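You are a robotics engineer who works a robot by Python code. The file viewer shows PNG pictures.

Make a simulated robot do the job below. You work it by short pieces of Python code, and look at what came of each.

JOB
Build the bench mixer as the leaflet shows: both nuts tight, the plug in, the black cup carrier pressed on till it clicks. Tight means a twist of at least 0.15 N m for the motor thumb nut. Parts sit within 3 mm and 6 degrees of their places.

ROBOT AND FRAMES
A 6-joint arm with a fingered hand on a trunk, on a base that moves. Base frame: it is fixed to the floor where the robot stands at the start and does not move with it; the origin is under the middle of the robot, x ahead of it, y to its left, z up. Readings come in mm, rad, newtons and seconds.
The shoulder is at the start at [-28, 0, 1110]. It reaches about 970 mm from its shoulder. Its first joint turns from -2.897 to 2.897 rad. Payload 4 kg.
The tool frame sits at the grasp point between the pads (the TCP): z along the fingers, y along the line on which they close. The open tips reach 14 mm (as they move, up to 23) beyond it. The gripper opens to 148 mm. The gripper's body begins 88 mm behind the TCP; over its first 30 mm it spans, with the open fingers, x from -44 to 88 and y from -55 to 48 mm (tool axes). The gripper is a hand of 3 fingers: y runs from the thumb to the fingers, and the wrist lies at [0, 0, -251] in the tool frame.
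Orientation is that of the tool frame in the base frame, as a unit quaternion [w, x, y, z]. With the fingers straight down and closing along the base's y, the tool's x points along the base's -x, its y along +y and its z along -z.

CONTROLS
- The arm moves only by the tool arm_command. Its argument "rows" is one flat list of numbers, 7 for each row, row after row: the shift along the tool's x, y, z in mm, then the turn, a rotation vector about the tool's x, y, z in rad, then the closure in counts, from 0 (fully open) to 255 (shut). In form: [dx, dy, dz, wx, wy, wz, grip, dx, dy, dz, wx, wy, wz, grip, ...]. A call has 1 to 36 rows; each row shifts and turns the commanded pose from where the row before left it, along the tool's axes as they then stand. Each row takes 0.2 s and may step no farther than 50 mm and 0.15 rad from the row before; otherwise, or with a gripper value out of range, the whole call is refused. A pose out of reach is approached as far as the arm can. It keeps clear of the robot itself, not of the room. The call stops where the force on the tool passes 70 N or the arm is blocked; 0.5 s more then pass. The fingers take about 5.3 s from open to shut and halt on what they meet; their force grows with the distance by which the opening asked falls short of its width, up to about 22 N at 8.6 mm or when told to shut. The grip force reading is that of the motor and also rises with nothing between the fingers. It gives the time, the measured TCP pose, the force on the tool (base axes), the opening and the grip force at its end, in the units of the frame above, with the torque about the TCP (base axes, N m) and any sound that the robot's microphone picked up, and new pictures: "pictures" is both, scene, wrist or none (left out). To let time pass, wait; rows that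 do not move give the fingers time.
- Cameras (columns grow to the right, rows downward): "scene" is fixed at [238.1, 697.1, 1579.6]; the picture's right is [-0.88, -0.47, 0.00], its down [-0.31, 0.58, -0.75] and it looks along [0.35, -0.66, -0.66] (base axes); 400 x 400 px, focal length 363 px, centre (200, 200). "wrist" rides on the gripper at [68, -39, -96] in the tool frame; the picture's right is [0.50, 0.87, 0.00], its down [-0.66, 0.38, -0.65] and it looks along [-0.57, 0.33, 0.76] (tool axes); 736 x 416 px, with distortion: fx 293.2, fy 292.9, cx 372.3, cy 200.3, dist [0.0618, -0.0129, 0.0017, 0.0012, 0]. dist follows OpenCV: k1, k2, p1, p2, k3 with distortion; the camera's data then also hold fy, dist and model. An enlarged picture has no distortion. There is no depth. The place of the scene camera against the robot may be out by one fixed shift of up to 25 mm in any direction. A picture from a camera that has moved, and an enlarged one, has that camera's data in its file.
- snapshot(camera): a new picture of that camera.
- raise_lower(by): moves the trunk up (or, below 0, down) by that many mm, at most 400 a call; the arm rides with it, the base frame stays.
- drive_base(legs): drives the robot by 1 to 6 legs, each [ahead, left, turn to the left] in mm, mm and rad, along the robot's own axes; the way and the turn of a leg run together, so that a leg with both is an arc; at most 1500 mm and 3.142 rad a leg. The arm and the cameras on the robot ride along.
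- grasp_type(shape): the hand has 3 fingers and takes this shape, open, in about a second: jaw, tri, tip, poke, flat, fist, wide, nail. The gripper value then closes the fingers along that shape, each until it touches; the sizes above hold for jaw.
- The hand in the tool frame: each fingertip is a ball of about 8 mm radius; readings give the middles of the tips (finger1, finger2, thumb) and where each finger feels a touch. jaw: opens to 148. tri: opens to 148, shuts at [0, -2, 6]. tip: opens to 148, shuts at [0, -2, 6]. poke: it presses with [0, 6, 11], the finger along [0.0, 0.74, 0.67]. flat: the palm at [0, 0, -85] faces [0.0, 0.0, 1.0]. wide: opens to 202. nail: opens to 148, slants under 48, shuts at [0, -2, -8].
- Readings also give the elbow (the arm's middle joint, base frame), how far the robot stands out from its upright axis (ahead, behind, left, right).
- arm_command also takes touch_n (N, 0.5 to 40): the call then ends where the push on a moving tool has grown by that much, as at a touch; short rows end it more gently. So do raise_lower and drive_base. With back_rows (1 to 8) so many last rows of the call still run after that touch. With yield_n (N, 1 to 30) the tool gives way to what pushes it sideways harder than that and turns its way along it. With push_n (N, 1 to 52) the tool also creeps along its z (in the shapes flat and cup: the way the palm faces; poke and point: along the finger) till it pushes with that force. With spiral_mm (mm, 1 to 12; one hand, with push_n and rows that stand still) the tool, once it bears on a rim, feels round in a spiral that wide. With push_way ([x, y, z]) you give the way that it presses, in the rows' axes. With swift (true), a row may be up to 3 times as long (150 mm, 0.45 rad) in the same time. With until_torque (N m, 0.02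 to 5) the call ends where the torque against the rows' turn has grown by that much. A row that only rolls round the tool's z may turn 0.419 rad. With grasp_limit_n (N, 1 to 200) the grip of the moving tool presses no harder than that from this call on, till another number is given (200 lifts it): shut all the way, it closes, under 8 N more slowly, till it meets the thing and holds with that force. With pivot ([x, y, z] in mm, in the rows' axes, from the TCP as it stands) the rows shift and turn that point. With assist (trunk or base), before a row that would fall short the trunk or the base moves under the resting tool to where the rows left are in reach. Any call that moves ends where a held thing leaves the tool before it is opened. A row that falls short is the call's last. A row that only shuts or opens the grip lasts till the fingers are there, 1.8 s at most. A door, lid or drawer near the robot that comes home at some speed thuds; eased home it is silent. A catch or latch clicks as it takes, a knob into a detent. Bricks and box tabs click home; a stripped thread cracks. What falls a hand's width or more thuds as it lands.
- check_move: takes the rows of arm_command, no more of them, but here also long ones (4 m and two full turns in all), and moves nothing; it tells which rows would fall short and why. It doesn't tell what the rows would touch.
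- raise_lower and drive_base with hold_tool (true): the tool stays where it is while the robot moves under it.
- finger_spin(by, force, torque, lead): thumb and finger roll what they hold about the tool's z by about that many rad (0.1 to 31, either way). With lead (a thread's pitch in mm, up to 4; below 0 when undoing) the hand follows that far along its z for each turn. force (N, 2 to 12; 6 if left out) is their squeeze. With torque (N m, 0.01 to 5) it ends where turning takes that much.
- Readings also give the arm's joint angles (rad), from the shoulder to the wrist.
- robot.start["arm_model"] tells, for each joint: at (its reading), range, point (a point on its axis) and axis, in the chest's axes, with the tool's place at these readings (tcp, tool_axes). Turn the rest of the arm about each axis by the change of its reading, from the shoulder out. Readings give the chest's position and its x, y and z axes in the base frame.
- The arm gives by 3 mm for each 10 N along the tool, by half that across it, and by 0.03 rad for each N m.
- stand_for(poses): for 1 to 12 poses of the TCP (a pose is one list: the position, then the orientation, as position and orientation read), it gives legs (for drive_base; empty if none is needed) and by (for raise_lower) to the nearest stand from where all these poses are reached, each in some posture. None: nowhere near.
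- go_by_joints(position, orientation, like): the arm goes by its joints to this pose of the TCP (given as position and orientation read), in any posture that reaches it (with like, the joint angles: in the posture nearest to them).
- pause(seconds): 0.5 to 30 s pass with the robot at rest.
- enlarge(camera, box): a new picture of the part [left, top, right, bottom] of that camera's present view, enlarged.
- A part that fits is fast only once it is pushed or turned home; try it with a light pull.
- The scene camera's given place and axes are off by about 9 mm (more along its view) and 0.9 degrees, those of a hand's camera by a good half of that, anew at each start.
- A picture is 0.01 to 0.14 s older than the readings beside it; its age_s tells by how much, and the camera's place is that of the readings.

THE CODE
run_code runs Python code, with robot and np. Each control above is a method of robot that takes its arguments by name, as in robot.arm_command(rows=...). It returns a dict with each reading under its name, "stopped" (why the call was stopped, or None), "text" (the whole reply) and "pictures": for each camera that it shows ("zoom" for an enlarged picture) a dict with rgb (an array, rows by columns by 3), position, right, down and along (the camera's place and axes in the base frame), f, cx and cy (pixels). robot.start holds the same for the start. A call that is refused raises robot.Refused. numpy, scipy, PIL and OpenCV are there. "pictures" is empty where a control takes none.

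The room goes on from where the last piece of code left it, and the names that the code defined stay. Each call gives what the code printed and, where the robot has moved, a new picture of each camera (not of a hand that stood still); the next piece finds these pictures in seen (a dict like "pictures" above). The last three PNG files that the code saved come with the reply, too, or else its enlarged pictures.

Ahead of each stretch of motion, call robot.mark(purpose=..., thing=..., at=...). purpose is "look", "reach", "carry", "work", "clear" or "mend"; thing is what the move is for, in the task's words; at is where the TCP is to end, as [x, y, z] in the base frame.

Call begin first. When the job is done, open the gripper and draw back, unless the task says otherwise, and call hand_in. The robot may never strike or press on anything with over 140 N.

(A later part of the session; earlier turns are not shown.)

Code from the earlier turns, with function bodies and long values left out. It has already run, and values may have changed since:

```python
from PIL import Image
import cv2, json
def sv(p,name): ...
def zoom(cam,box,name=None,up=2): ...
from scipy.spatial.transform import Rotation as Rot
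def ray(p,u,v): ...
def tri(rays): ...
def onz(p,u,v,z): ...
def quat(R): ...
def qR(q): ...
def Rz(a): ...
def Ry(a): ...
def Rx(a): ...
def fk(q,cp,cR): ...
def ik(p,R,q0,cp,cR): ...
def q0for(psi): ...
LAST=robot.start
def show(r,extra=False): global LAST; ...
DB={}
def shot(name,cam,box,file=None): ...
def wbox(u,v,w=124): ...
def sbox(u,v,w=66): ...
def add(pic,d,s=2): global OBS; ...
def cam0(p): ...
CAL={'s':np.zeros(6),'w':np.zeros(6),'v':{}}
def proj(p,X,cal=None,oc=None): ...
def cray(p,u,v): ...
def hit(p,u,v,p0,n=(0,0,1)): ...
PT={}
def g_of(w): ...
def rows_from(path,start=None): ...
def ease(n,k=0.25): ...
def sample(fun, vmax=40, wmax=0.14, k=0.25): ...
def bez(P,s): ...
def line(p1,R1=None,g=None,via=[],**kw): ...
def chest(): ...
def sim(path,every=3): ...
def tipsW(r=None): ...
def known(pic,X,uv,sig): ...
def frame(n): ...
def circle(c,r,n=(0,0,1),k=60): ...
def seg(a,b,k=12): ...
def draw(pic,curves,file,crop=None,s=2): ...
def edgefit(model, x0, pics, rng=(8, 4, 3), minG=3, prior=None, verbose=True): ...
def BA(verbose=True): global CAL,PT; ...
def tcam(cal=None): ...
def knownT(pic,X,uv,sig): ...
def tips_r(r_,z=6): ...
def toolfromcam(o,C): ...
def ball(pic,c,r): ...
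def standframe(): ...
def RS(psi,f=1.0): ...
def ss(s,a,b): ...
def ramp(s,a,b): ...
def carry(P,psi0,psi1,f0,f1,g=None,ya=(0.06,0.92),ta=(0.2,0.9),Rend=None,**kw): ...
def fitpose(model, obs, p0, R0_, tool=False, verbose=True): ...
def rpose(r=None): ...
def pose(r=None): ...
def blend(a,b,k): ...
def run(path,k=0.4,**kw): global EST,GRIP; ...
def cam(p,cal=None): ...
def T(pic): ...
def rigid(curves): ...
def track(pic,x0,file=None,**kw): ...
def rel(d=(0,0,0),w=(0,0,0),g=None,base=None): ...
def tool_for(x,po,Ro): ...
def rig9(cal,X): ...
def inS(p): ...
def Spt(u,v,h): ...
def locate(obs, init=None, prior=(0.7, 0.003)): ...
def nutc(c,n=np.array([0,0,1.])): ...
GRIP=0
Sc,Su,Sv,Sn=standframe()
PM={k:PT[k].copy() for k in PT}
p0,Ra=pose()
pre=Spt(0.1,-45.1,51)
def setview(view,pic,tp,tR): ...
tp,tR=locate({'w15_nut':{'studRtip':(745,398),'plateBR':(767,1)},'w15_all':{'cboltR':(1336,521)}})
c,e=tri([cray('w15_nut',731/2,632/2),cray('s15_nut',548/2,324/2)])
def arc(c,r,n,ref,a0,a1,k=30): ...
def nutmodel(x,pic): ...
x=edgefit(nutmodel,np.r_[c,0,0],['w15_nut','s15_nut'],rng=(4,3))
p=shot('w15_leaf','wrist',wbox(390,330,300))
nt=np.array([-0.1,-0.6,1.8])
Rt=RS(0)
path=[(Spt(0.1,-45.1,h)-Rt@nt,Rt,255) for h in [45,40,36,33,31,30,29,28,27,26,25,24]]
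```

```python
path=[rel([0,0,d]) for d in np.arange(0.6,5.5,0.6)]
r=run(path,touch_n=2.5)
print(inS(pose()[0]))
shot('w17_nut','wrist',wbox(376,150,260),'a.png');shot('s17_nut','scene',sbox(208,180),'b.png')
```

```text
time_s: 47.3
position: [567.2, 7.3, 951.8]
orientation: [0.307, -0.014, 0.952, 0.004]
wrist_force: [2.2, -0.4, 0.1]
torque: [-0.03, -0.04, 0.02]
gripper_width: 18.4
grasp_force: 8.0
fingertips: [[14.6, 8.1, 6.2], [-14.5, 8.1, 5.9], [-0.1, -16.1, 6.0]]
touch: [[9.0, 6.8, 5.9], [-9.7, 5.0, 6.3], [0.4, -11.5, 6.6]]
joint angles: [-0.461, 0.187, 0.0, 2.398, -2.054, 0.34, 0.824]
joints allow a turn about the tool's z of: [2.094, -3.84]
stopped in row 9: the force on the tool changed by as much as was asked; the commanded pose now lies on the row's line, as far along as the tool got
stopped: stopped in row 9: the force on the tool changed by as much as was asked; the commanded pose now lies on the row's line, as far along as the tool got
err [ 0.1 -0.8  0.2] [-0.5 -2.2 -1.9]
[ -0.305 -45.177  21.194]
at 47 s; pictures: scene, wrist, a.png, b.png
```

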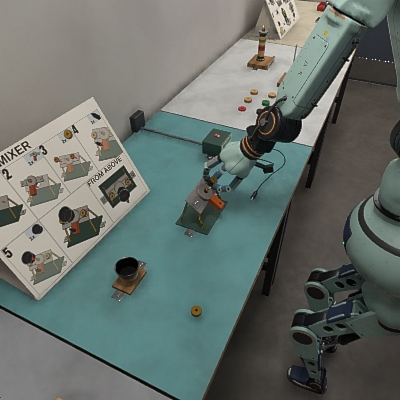

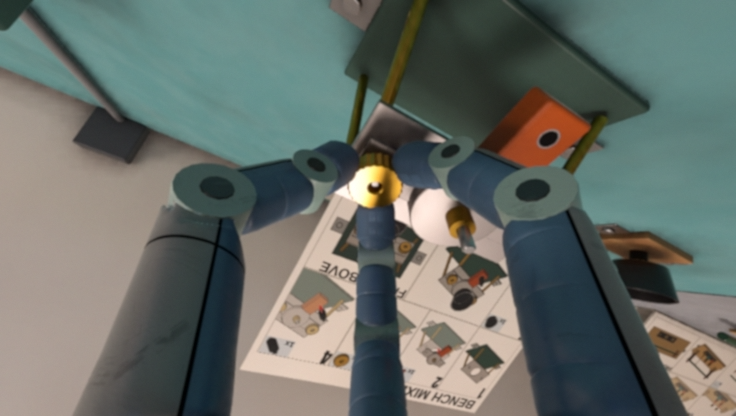

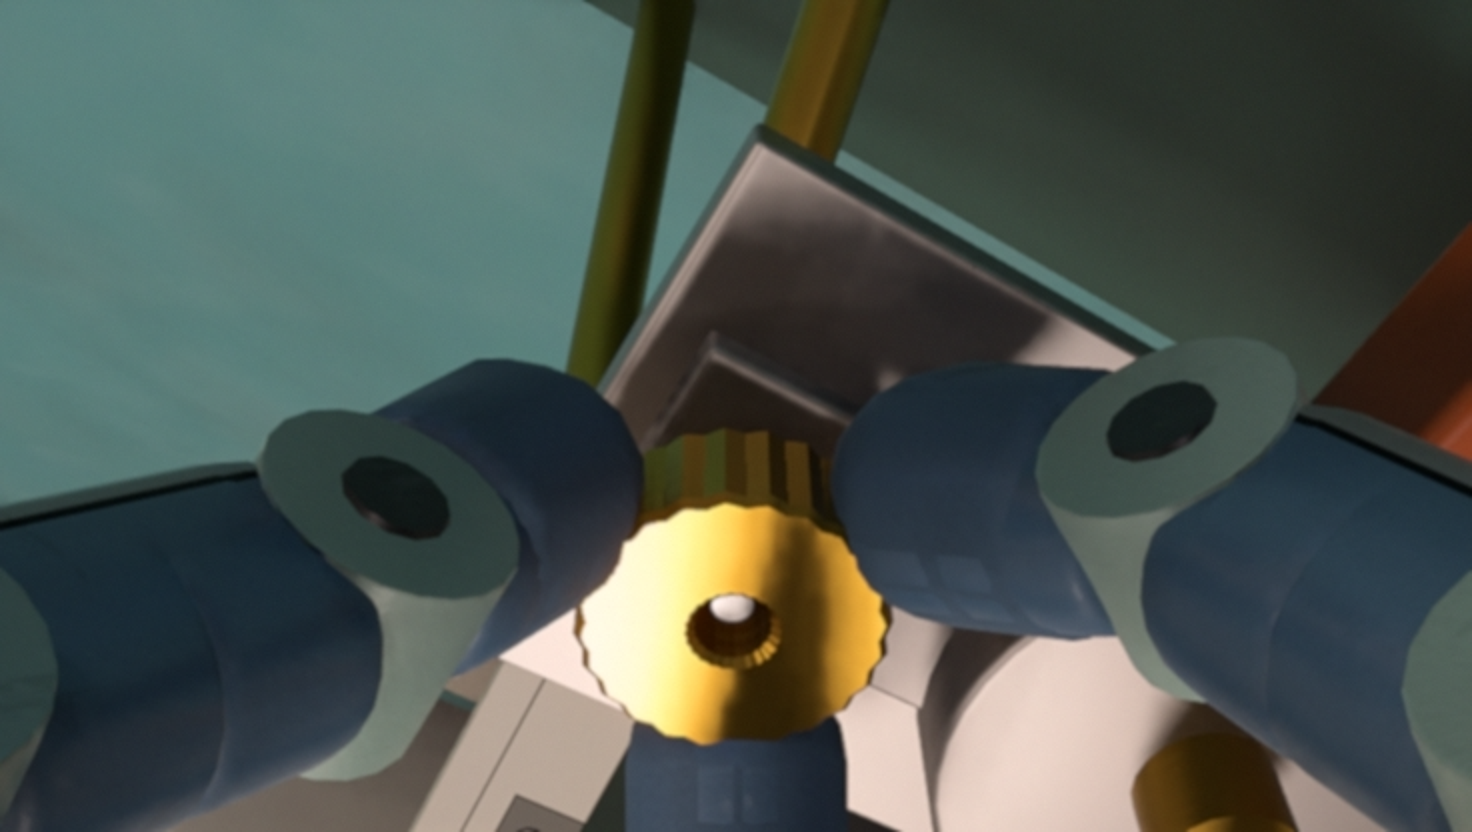

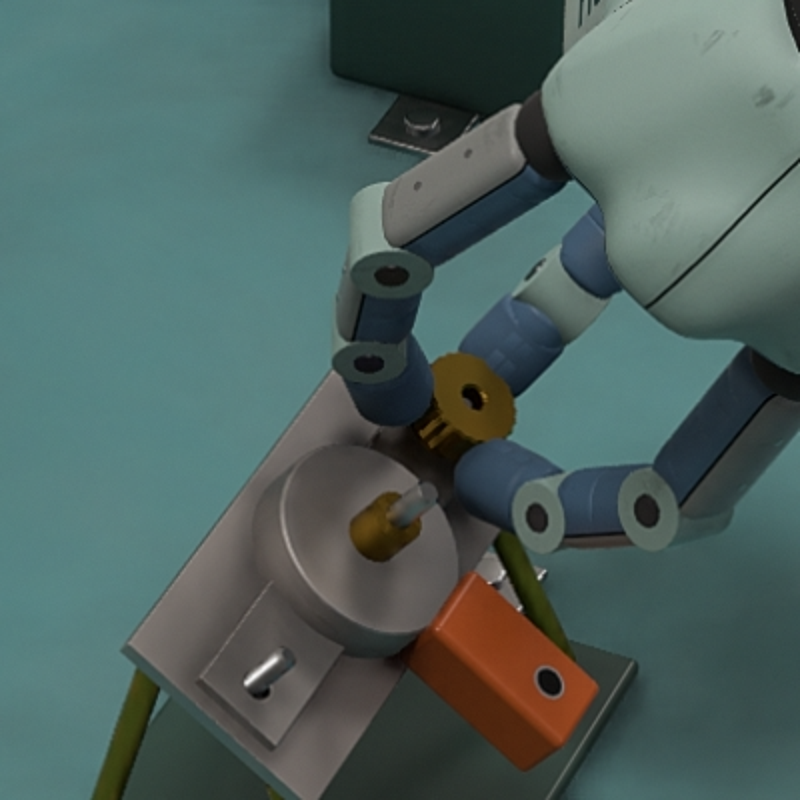

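```python
robot.mark(purpose='work',thing='right thumb nut',at=list(map(float,Spt(0.1,-45.1,18.3))))
a=rel()
r=run([a,a,a],push_n=2.5)
print(inS(pose()[0]))
shot('w18_nut','wrist',wbox(376,150,260),'a.png')
def fS(r=None):
    r=r or LAST;f=np.array(r.get('mean force',r['wrist_force']));t=np.array(r['torque'])
    return np.array([f@Su,f@Sv,f@Sn]).round(1),np.array([t@Su,t@Sv,t@Sn]).round(3)
print(fS())
```

```text
time_s: 48.0
position: [567.7, 7.4, 951.4]
orientation: [0.307, -0.014, 0.952, 0.004]
wrist_force: [-0.3, -1.3, 1.5]
mean force: [0.44, -1.17, 1.14]
torque: [-0.01, -0.03, 0.0]
gripper_width: 18.4
grasp_force: 8.4
fingertips: [[14.6, 8.1, 6.2], [-13.6, 7.1, 5.7], [-0.1, -16.1, 6.0]]
touch: [[8.1, 5.5, 6.3], [-9.9, 5.0, 5.9], [0.8, -12.4, 6.4]]
joint angles: [-0.459, 0.19, 0.0, 2.395, -2.058, 0.34, 0.826]
joints allow a turn about the tool's z of: [2.094, -3.84]
stopped: None
err [ 0.5  0.1 -0.4] [0. 0. 0.]
[ -0.481 -45.093  20.576]
(array([-1. , -1.2,  0.7]), array([ 0.009, -0.03 ,  0.006]))
at 48 s; pictures: scene, wrist, a.png
```

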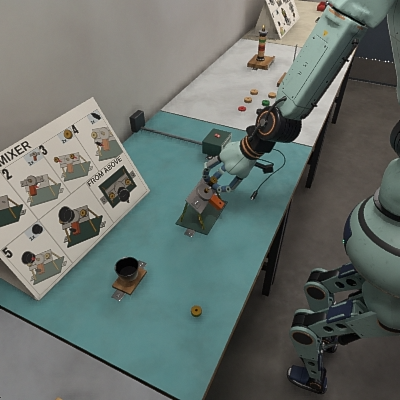

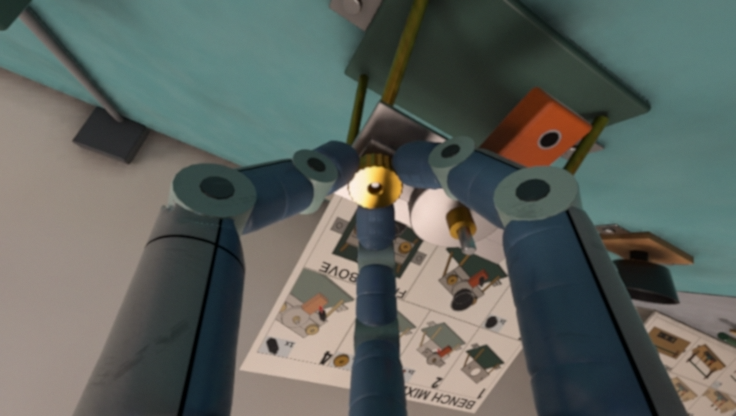

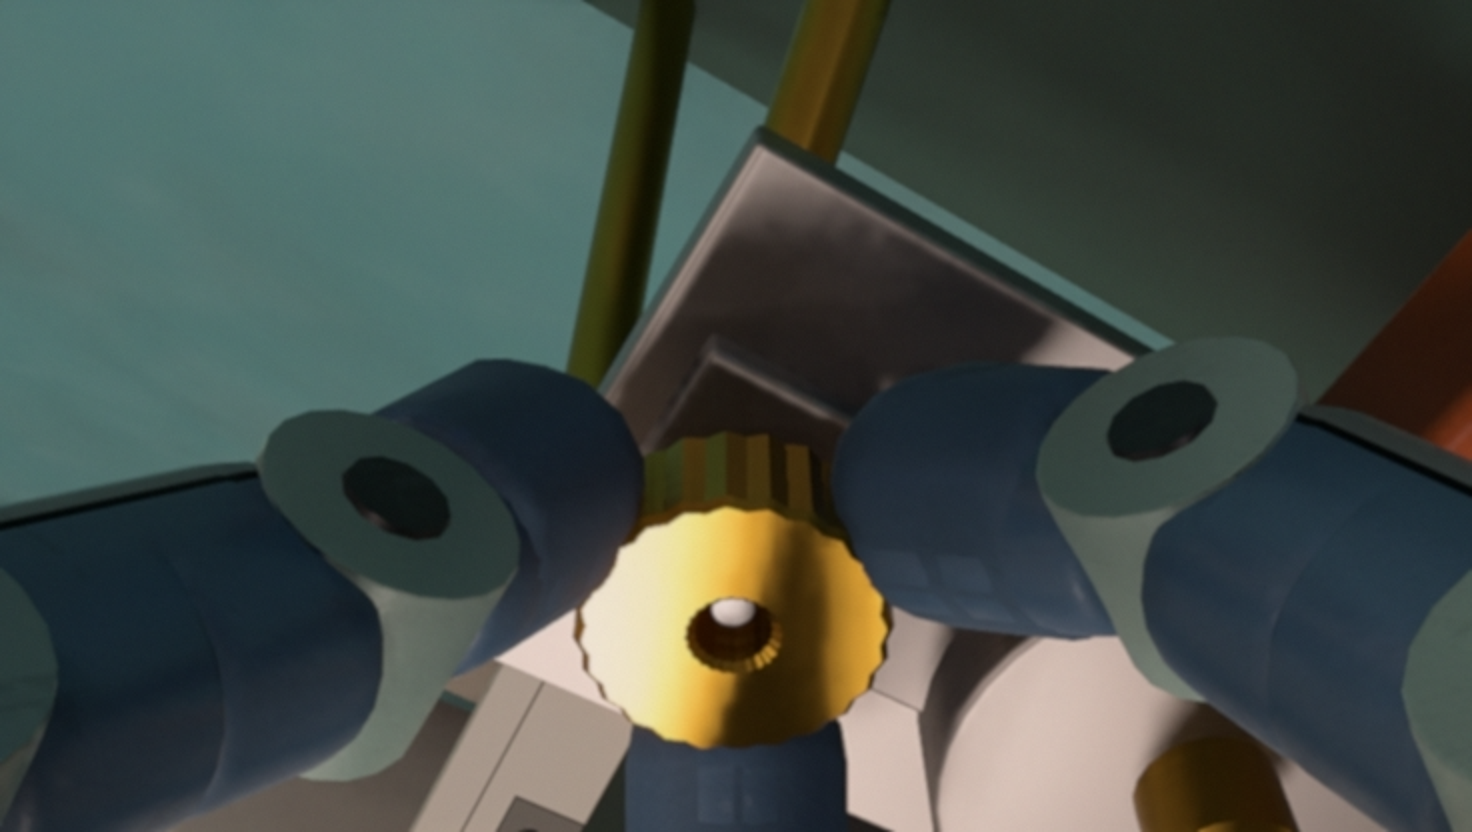

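```python
r=show(robot.finger_spin(by=0.7,force=6,torque=0.1,lead=0.8));EST=rpose()
print(inS(pose()[0]),fS())
shot('w19_nut','wrist',wbox(376,150,260),'a.png')
```

```text
time_s: 52.3
position: [568.5, 8.5, 951.1]
orientation: [0.285, 0.31, 0.9, 0.108]
wrist_force: [-1.3, -2.9, 1.3]
mean force: [-0.84, -1.54, 2.48]
torque: [0.05, 0.02, 0.03]
gripper_width: 25.5
grasp_force: 0.0
fingertips: [[15.7, 8.0, 3.8], [-17.7, 9.9, 6.2], [-0.2, -20.8, 6.0]]
touch: [[16.3, 11.4, 7.8], -, -]
joint angles: [-0.456, 0.19, 0.0, 2.391, -2.046, 0.332, 1.506]
fingers rolled: 0.698
strokes: 1
stopped: None
[ -0.985 -44.019  19.845] (array([-0.7, -1.5,  2.5]), array([-0.059,  0.018, -0.005]))
at 52 s; pictures: scene, wrist, a.png
```

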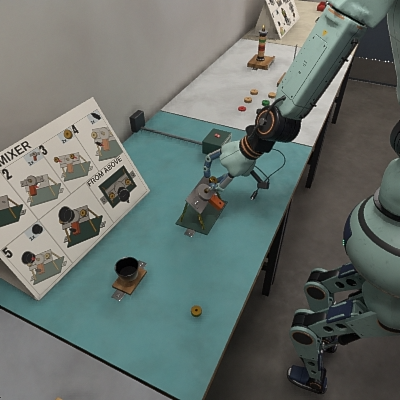

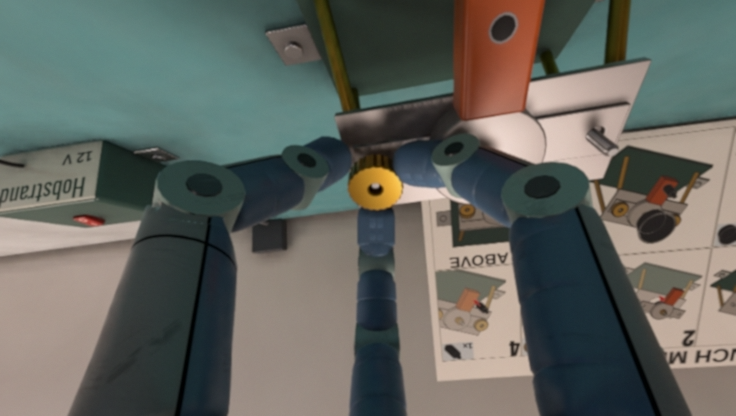

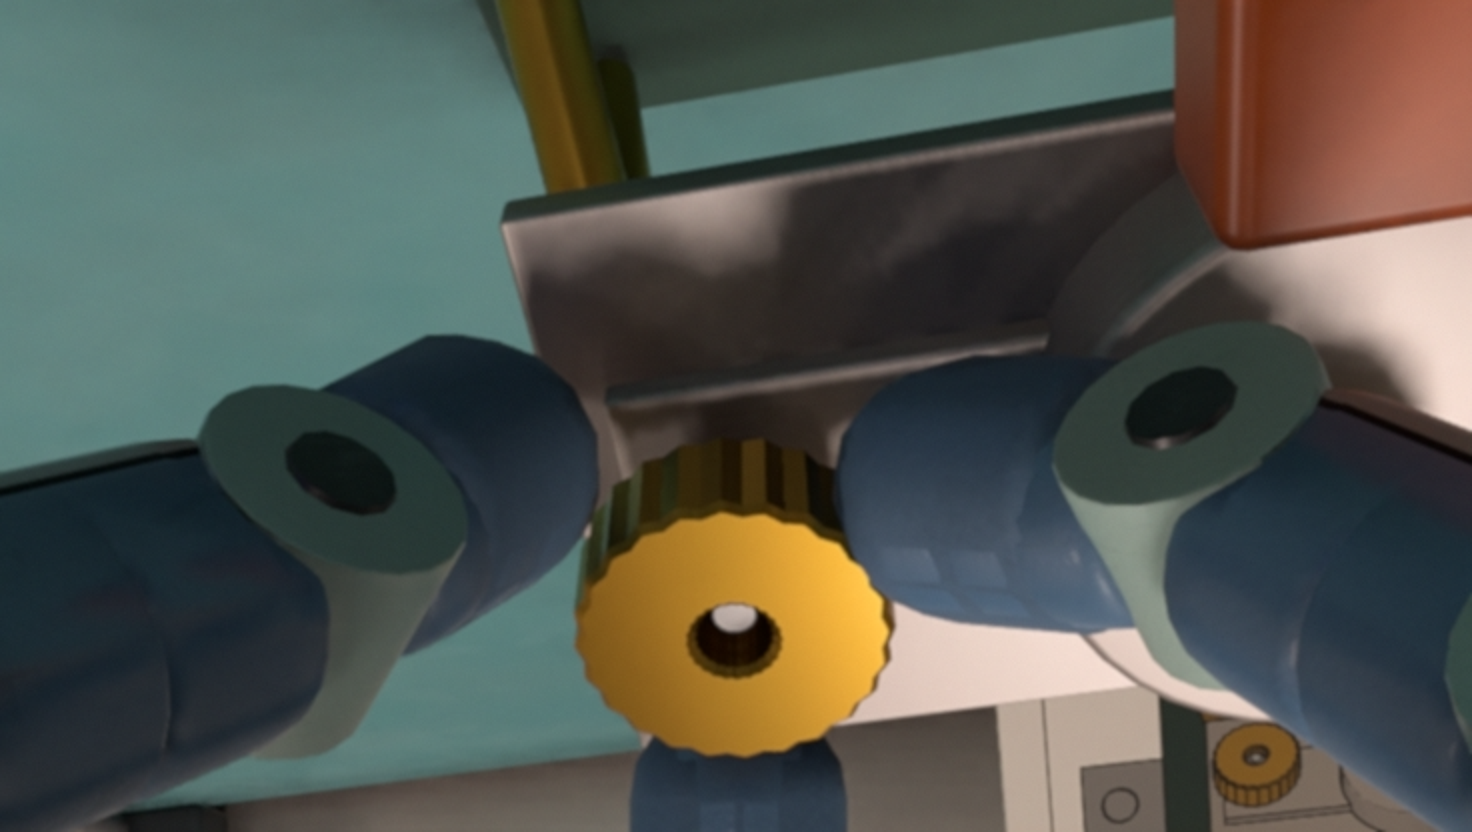

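```python
tp,tR=locate({'w19_nut':{'studRtip':(734,614),'plateBR':(501,221)}})
print('tool',inS(tp),np.degrees(Rot.from_matrix(RS(-40).T@tR).as_rotvec()))
EST=(tp,tR)
def psi_of(R,near):
    M=RS(near).T@R;return near-np.degrees(np.arctan2(M[1,0],M[0,0]))
def roll(base,ang,g,step=0.41):
    n=int(np.ceil(abs(ang)/step));return [rel(w=[0,0,ang*(i+1)/n],g=g,base=base) for i in range(n)]
ps=psi_of(tR,-40)
a=(Spt(0.1,-45.1,27),RS(ps+7),g_of(26));b=(Spt(0.1,-45.1,35.5),RS(ps+15),g_of(26))
path=[a,b]+roll(b,-(1.506-0.26+2.75),g_of(12))
print(robot.check_move(rows=rows_from(path))['text'])
r=run(path);PSI=psi_of(pose()[1],ps+15+229);print(PSI,inS(pose()[0]),fS())
shot('w20_nut','wrist',wbox(376,150,260),'a.png');shot('s20_nut','scene',sbox(208,180),'b.png')
```

```text
loc [-0.03 -1.17 -0.44] [-2.9  0.1  0.8] [ 1.3 -2.4 -0.6  0.4 -0.  -1.7 -0.6 -1.   0.   0.3]
tool [ -0.672 -45.19   19.528] [ 0.199 -0.02  -0.289]
every row is in reach
fingertips at the last pose, as now bent (base frame): [[574.0, 7.0, 969.0], [552.0, -9.0, 950.0], [554.0, 27.0, 953.0]]
time_s: 55.2
position: [557.5, 7.7, 962.7]
orientation: [0.06, 0.928, 0.214, 0.3]
wrist_force: [-0.7, 0.1, 0.1]
torque: [-0.01, 0.03, -0.03]
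gripper_width: 12.4
grasp_force: 0.1
fingertips: [[12.3, 7.4, 5.7], [-12.3, 6.9, 6.1], [0.3, -14.7, 5.1]]
joint angles: [-0.475, 0.145, 0.0, 2.414, -1.963, 0.335, -2.822]
joints allow a turn about the tool's z of: [5.76, -0.175]
stopped: None
err [-1.   0.6 -0.5] [-0.5 -0.2 -2.3]
204.2076173726657 [  0.548 -44.845  35.577] (array([0.5, 0.1, 0.5]), array([ 0.025,  0.03 , -0.019]))
at 55 s; pictures: scene, wrist, a.png, b.png
```

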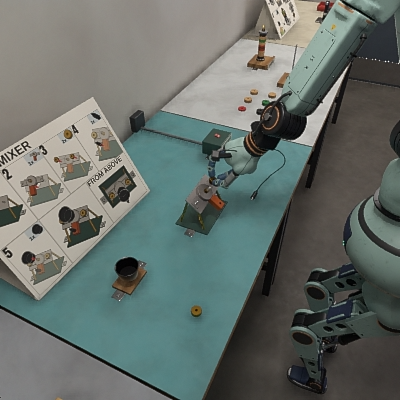

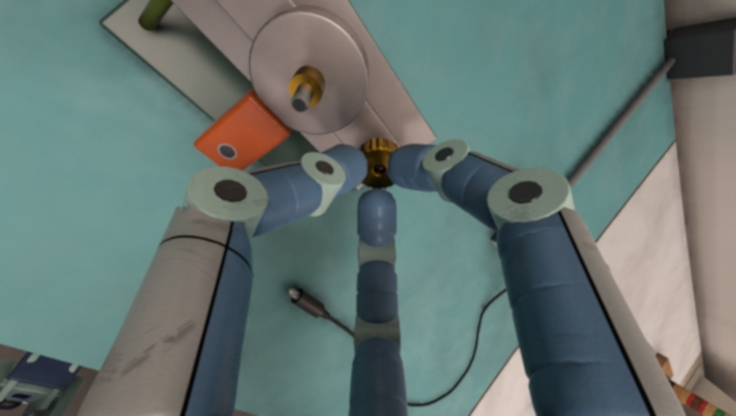

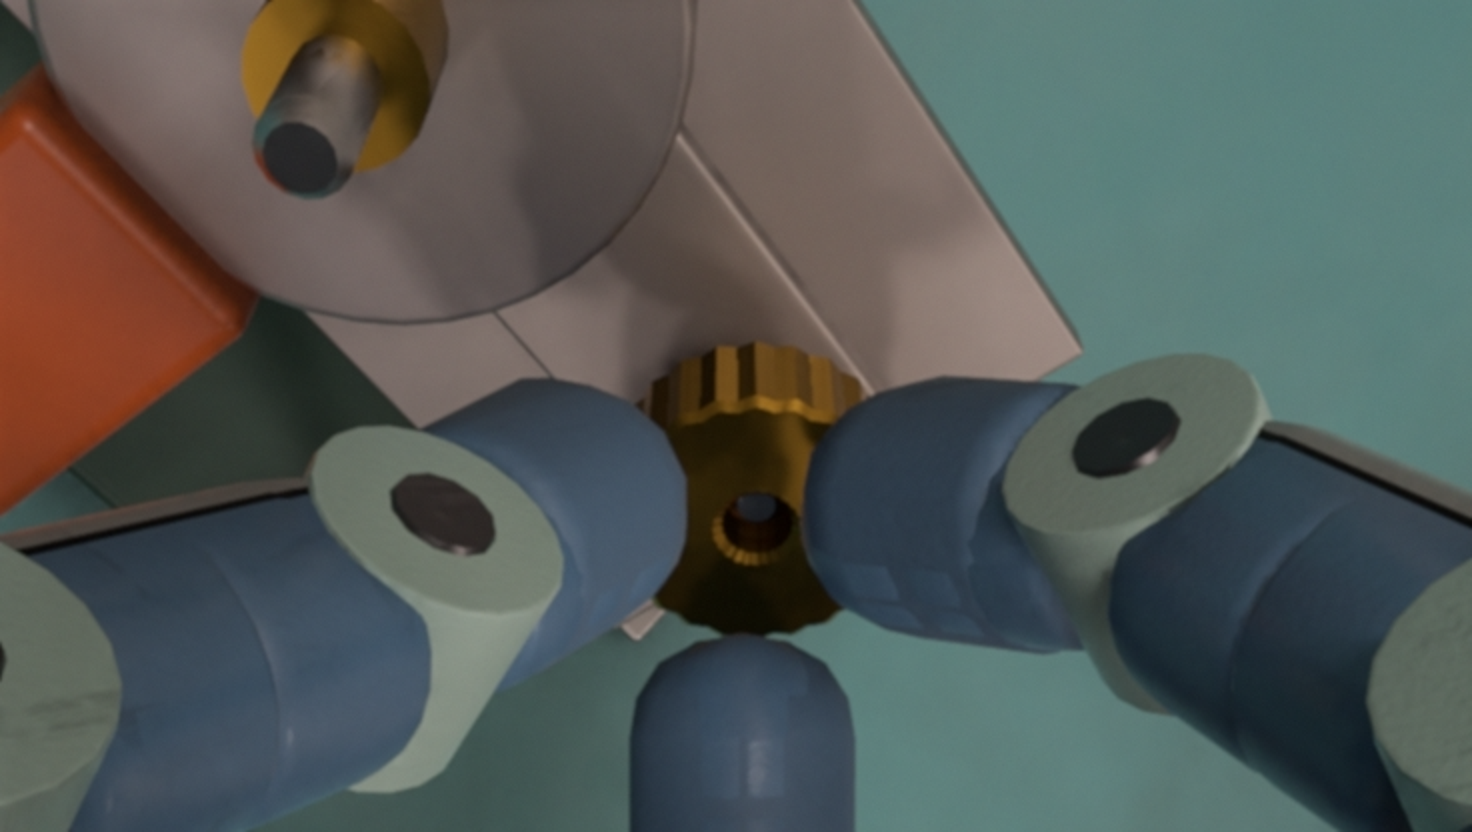

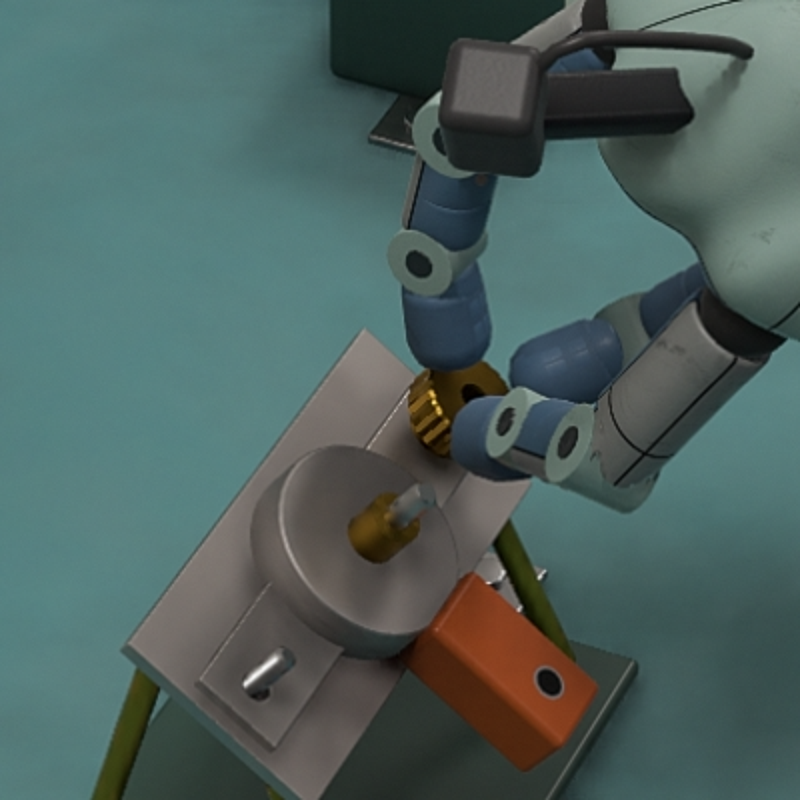

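```python
tp,tR=locate({'w20_nut':{'studRtip':(757,506),'plateTR':(1084,349),'plateBR':(637,641)}})
PSI=psi_of(tR,PSI);print('tool',inS(tp),np.degrees(Rot.from_matrix(RS(PSI).T@tR).as_rotvec()))
setview('w20','w20_nut',tp,tR);EST=(tp,tR)
def nut_h(pic,uv,v):
    hs=np.arange(14,24,0.02);e=np.linalg.norm(2*proj(pic,Spt(0.18,v,0)+np.outer(hs,Sn))-uv,axis=1);return round(hs[e.argmin()],2),round(e.min(),1)
print('nut top',nut_h('w20_nut',(756,529),-45.1))
a=(Spt(0.15,-45.1,32.6),RS(PSI),GRIP)
path=[a,a]+roll(a,5.6,GRIP,0.4)
r=run(path,push_n=3,until_torque=0.12);PSI=psi_of(pose()[1],PSI-320);print(PSI,inS(pose()[0]),fS())
shot('w21_nut','wrist',wbox(376,150,260),'a.png');shot('s21_nut','scene',sbox(208,180),'b.png')
```

```text
loc [-0.58  1.41 -0.27] [ 25.2  -1.1 -17.1] [ 0.6  0.   0.7  1.9 -8.7 -1.3 -0.8  2.  -0.4  8.4 -0.4 -5.7]
tool [  1.141 -43.422  35.668] [ 0.469  0.327 -0.001]
nut top (np.float64(18.9), np.float64(3.2))
time_s: 58.9
position: [562.1, 5.5, 961.7]
orientation: [0.16, 0.806, 0.506, 0.261]
wrist_force: [-1.1, 0.2, 2.1]
torque: [0.01, 0.03, 0.0]
gripper_width: 12.8
grasp_force: 0.2
fingertips: [[11.2, 7.1, 5.7], [-12.3, 6.9, 6.1], [0.3, -14.7, 5.1]]
touch: [[10.9, 6.3, 12.9], -, [-0.3, -11.5, 13.2]]
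joint angles: [-0.469, 0.154, 0.0, 2.407, -1.958, 0.34, 2.779]
joints allow a turn about the tool's z of: [0.175, -5.76]
stopped: None
err [ 1.9 -1.7  0.9] [-19.5  -1.4   5.6]
-117.3786795601719 [ -1.878 -46.811  32.244] (array([-0.3,  0.2,  2.3]), array([-0.009,  0.03 , -0.006]))
at 59 s; pictures: scene, wrist, a.png, b.png
```

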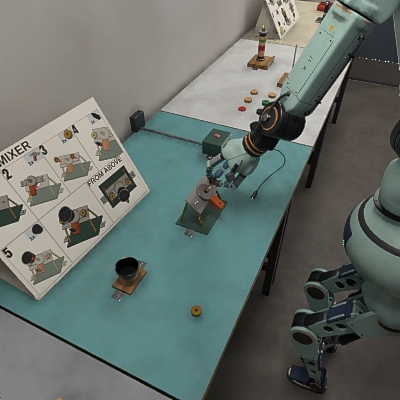

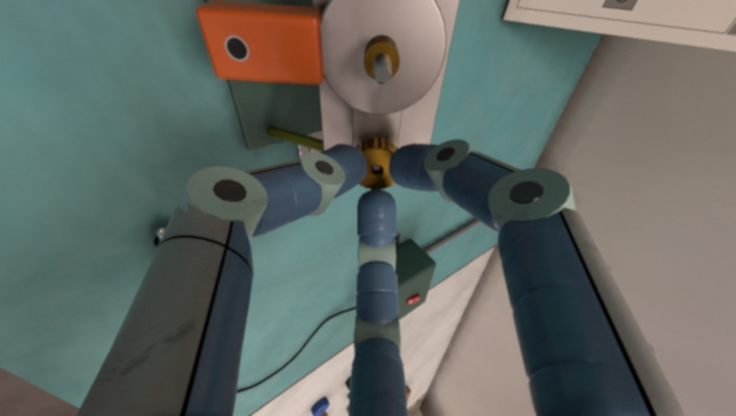

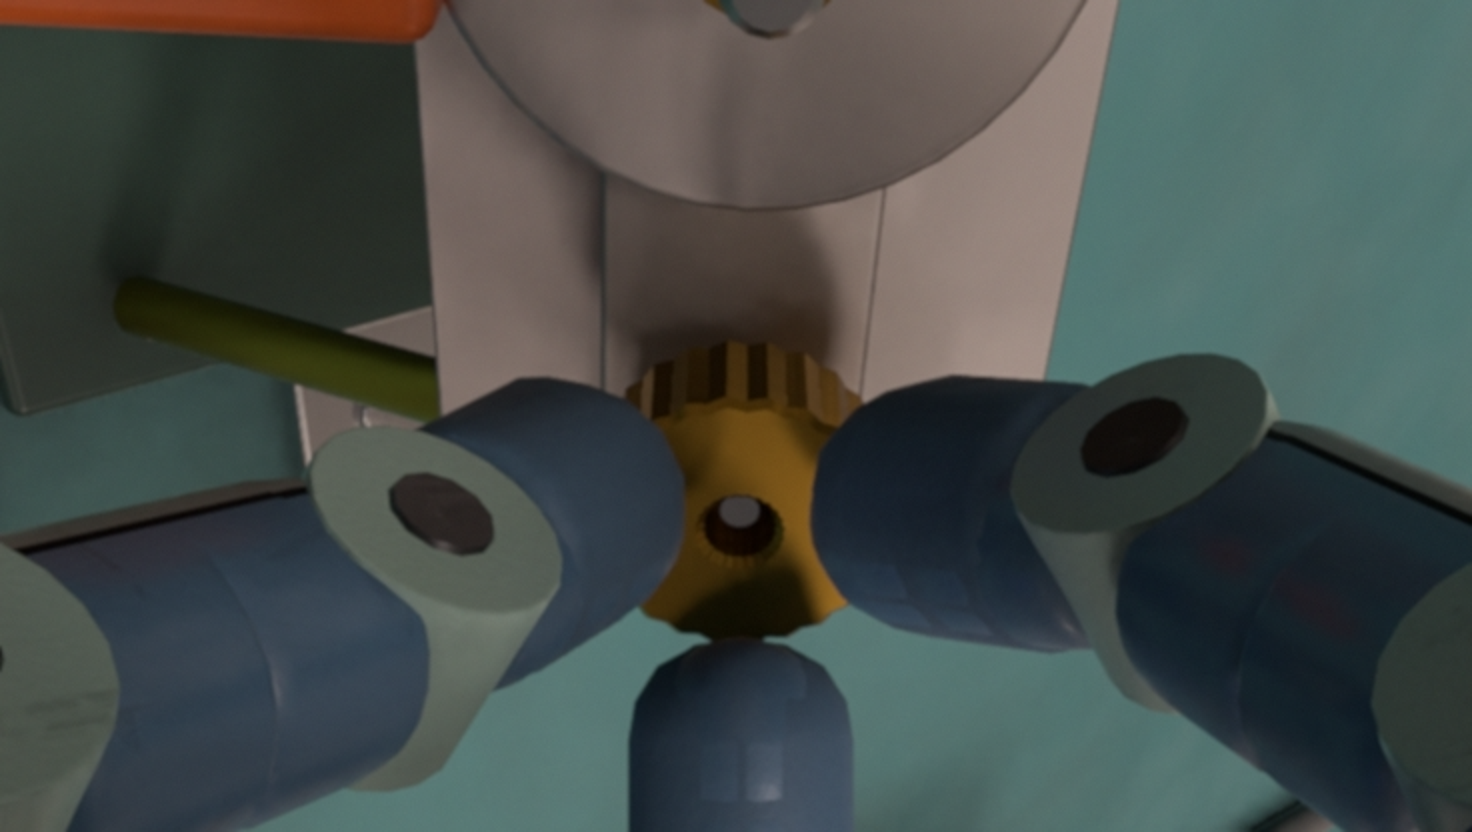

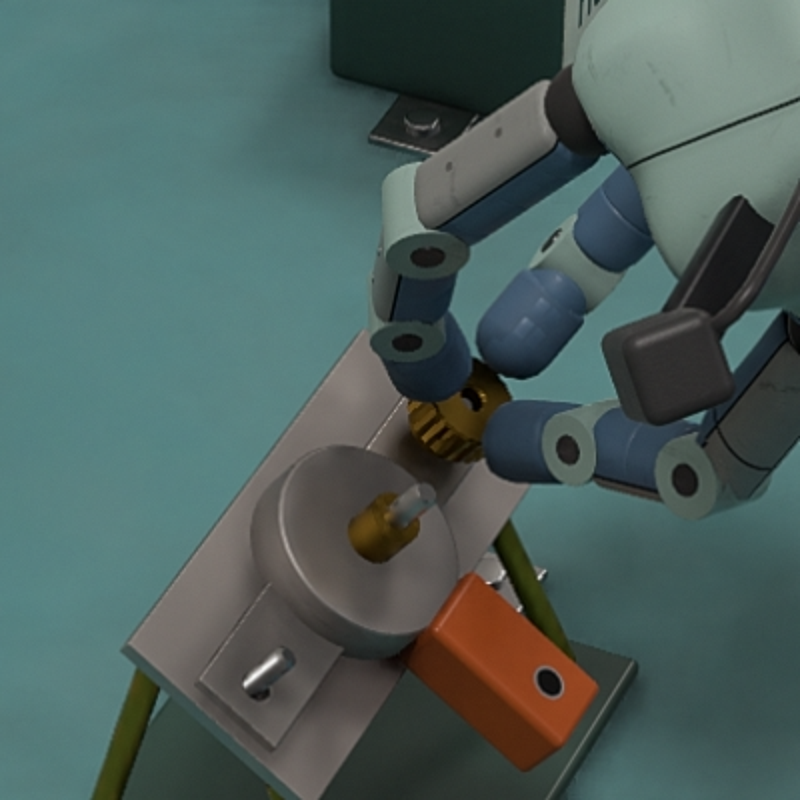

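```python
def Scurves(cs): return [Sc+c@np.c_[Su,Sv,Sn].T for c in cs]
def locate2(pics,curves,obs={},init=None,prior=(0.7,0.003),rng=(10,5,3),file=None):
    p0,Ra=init or pose()
    def tr(x,X):
        R=Rot.from_rotvec(x[3:]).as_matrix()@Ra;return (X-p0-x[:3])@R
    def model(x,pic): return [tr(x,c) for c in curves]
    def pr(x):
        res=[]
        for pic,d in obs.items():
            for k,uv in d.items(): res+=list((proj(pic,tr(x,PM[k]),oc=tcam())-np.array(uv)/2))*8
        return np.r_[res,np.repeat(x[:3]/prior[0],16)/3,np.repeat(x[3:]/prior[1],16)/3]
    x=edgefit(model,np.zeros(6),[T(p) for p in pics],rng=rng,prior=pr)
    if file: draw(pics[0]+'T',model(x,0)+[tr(x,PM[k]) for k in obs.get(pics[0],{})],file)
    tp,tR=p0+x[:3],Rot.from_rotvec(x[3:]).as_matrix()@Ra
    ps=psi_of(tR,PSI);print('tool',inS(tp).round(2),round(ps,1),np.degrees(Rot.from_matrix(RS(ps).T@tR).as_rotvec()).round(2))
    setview(DB[pics[0]]['view'],pics[0],tp,tR)
    return tp,tR
shot('w21_all','wrist',wbox(376,120,420))
cur=Scurves([seg([25.9,-38,-0.3],[25.9,-16,-0.3]),seg([-25.9,-38,-0.3],[-25.9,15,-0.3],24)])
tp,tR=locate2(['w21_all','w21_nut'],cur,{'w21_nut':{'studRtip':(739,511)}},file='a.png')
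print(nut_h('w21_nut',(741,529),-45.1))
```

```text
fit [-2.084  1.191 -1.041 -0.001  0.001  0.002] n 173 med 0.18 inl 1.0
tool [  0.39 -45.55  32.59] -117.3 [-0.35 -0.64 -0.  ]
(np.float64(18.06), np.float64(1.6))
at 59 s; pictures: a.png
```

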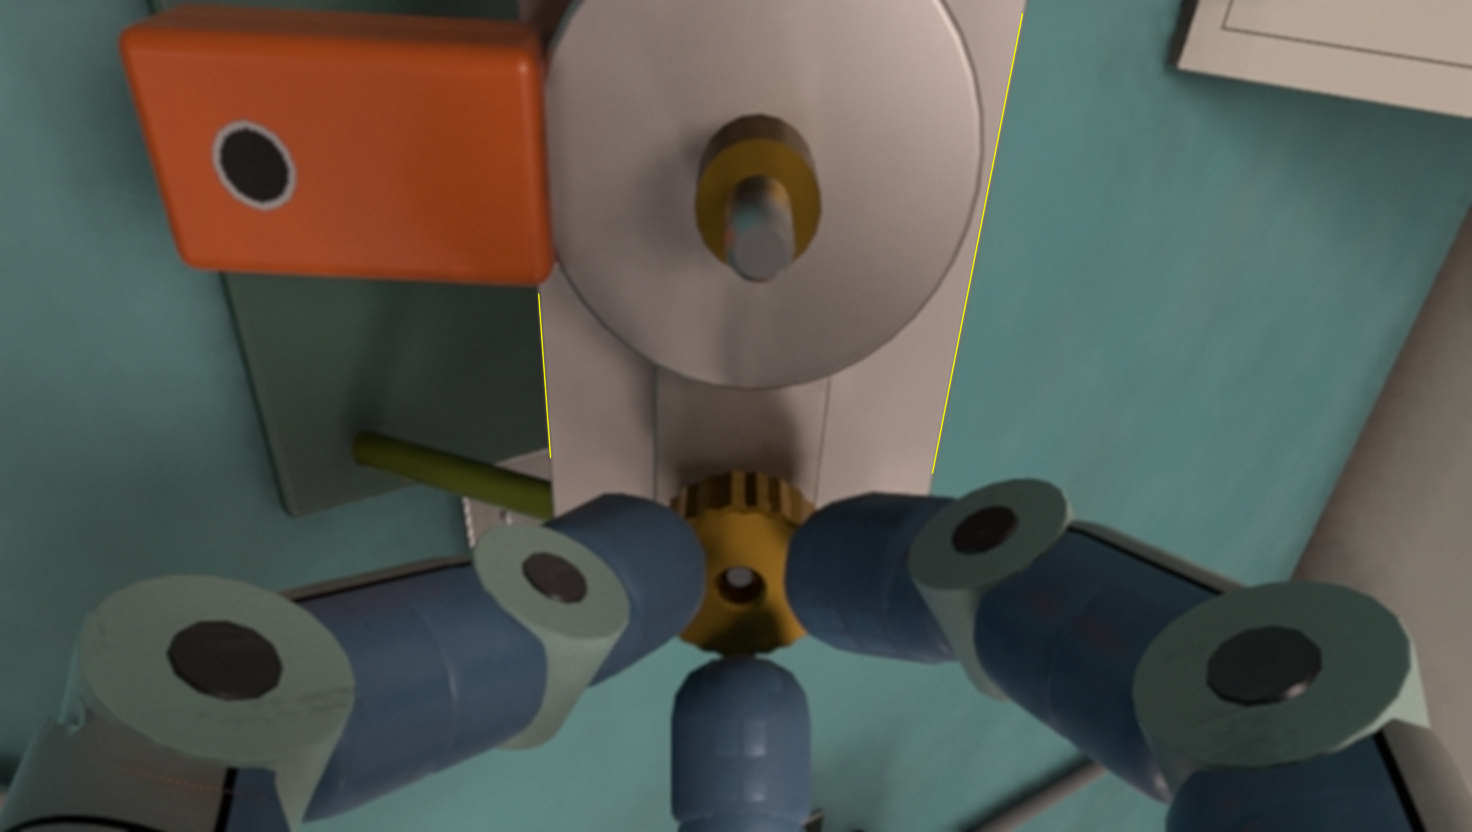

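```python
EST=blend((tp,tR),rpose(),0.25)
def quiet(path,**kw):
    import io,contextlib
    with contextlib.redirect_stdout(io.StringIO()): r=run(path,**kw)
    ex=[l for l in r['text'].split('\n') if l.startswith(('touch','sound','heard','stopped')) or ':' not in l or l.split(':')[0] not in KNOWN]
    print('t',r['time_s'],'S',inS(rpose()[0]).round(1),'J7',r['joint angles'][6],'w',r['gripper_width'],'gf',r['grasp_force'],*fS(),ex)
    return r
KNOWN={'time_s','position','orientation','wrist_force','mean force','torque','gripper_width','grasp_force','shape','fingertips','joint angles','elbow',"joints allow a turn about the tool's z of",'trunk travel left (down, up)','robot x, y, heading','stands out','chest position','chest axes'}
def top_stroke(v,h,tq=0.1):
    global PSI,EST
    a=(Spt(0.15,v,h+2.8),RS(PSI),GRIP);back=-(LAST['joint angles'][6]+2.8)
    quiet([a]+roll(a,back,GRIP),k=0.2);PSI=psi_of(pose()[1],PSI-np.degrees(back))
    a=(Spt(0.15,v,h-0.3),RS(PSI),GRIP);j0=LAST['joint angles'][6]
    r=quiet([a]+roll(a,5.6,GRIP,0.4),push_n=3,until_torque=tq)
    PSI=psi_of(pose()[1],PSI-np.degrees(LAST['joint angles'][6]-j0))
    EST=blend((Spt(0.15,v,inS(rpose()[0])[2]),RS(PSI)),rpose(),0.2)
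    return r
PSI=psi_of(pose()[1],PSI)
r=top_stroke(-45.1,32.4)
shot('w22_nut','wrist',wbox(376,150,260),'a.png');shot('w22_all','wrist',wbox(376,120,420))
```

```text
t 62.2 S [  0.6 -45.5  33.9] J7 -2.794 w 12.5 gf 0.1 [ 0.4 -0.7  0.3] [-0.007  0.019 -0.042] []
t 65.7 S [  0.3 -46.9  31.6] J7 2.827 w 11.8 gf 0.0 [-2.1  0.   3.6] [ 0.066 -0.008  0.011] ['touch: [[10.2, 4.7, 12.7], [-9.2, 5.1, 12.3], -]']
at 66 s; pictures: scene, wrist, a.png
```

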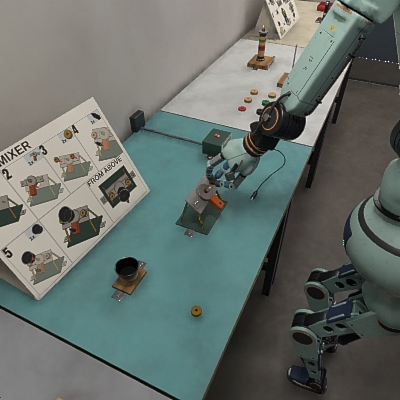

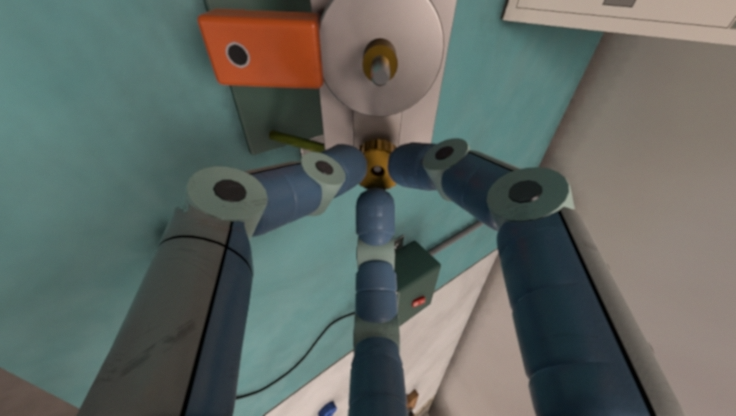

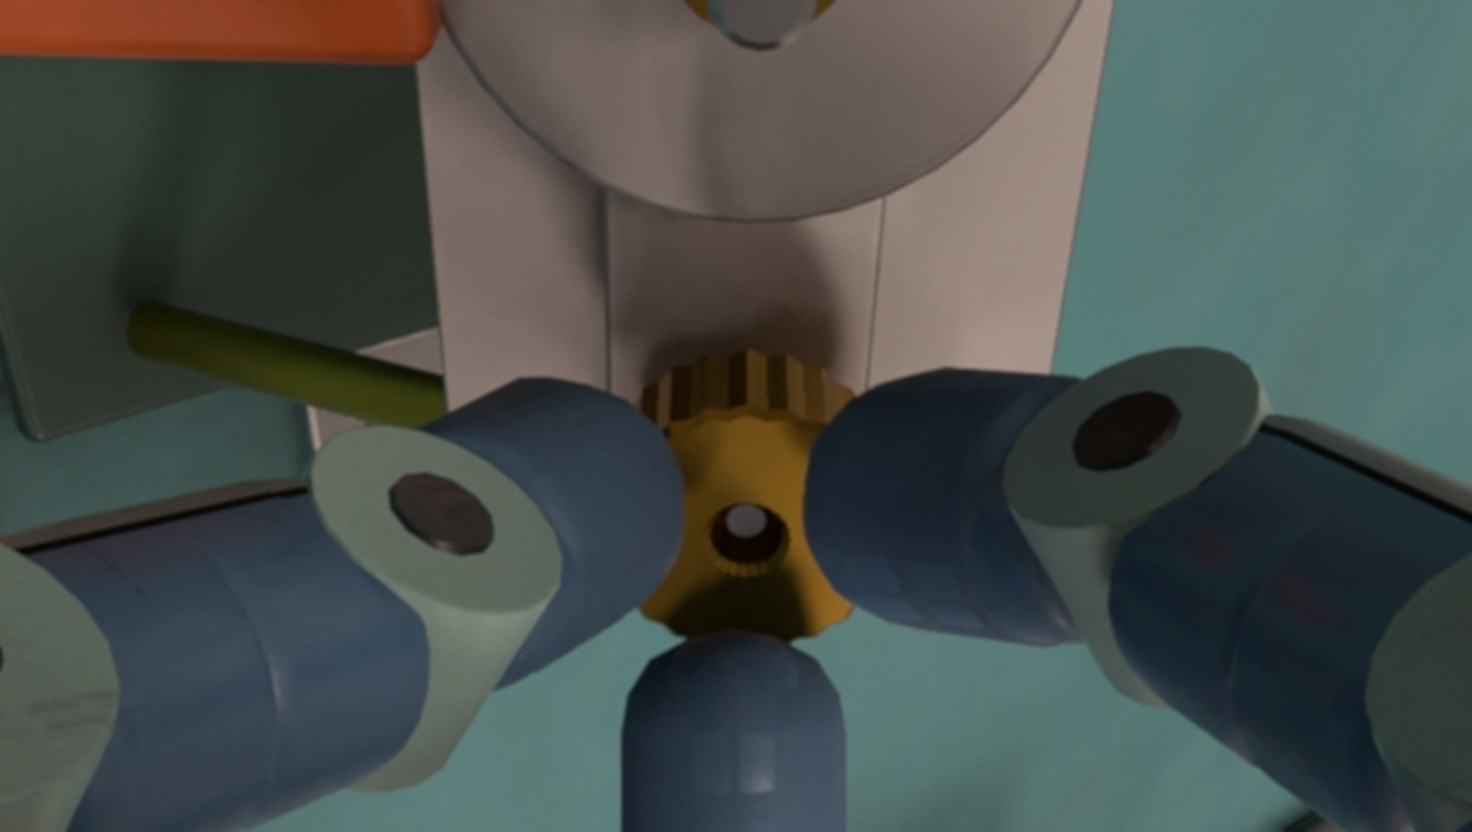

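```python
def crop(pic,u,v,r=60,s=3,gain=1.6):
    im=DB[pic]['rgb'];M=np.array([[2*s,0,r*s-u*s+s-0.5],[0,2*s,r*s-v*s+s-0.5]],float)
    o=cv2.warpAffine(im,M,(2*r*s,2*r*s),flags=cv2.INTER_CUBIC);return (255*(o/255.)**(1/gain)).astype(np.uint8)
Image.fromarray(np.hstack([crop('w19_nut',734,641),crop('w20_nut',756,529),crop('w21_nut',741,529),crop('w22_nut',748,539)])).save('a.png')
shot('w22_z','wrist',wbox(378,165,124),'b.png');shot('s22_nut','scene',sbox(208,180))
Image.fromarray(np.hstack([crop(k,460,410,r=80,s=2) for k in ['s17_nut','s20_nut','s21_nut','s22_nut']])).save('c.png')
tp,tR=locate2(['w22_all','w22_nut'],cur,{'w22_nut':{'studRtip':(746,521)}})
print(nut_h('w22_nut',(748,539),-45.1))
```

```text
fit [-1.259  0.61   0.357  0.001 -0.001 -0.   ] n 173 med 0.08 inl 0.99
tool [  0.98 -44.8   32.61] -118.5 [-0.05  0.05  0.  ]
(np.float64(18.1), np.float64(1.8))
at 66 s; pictures: a.png, b.png, c.png
```

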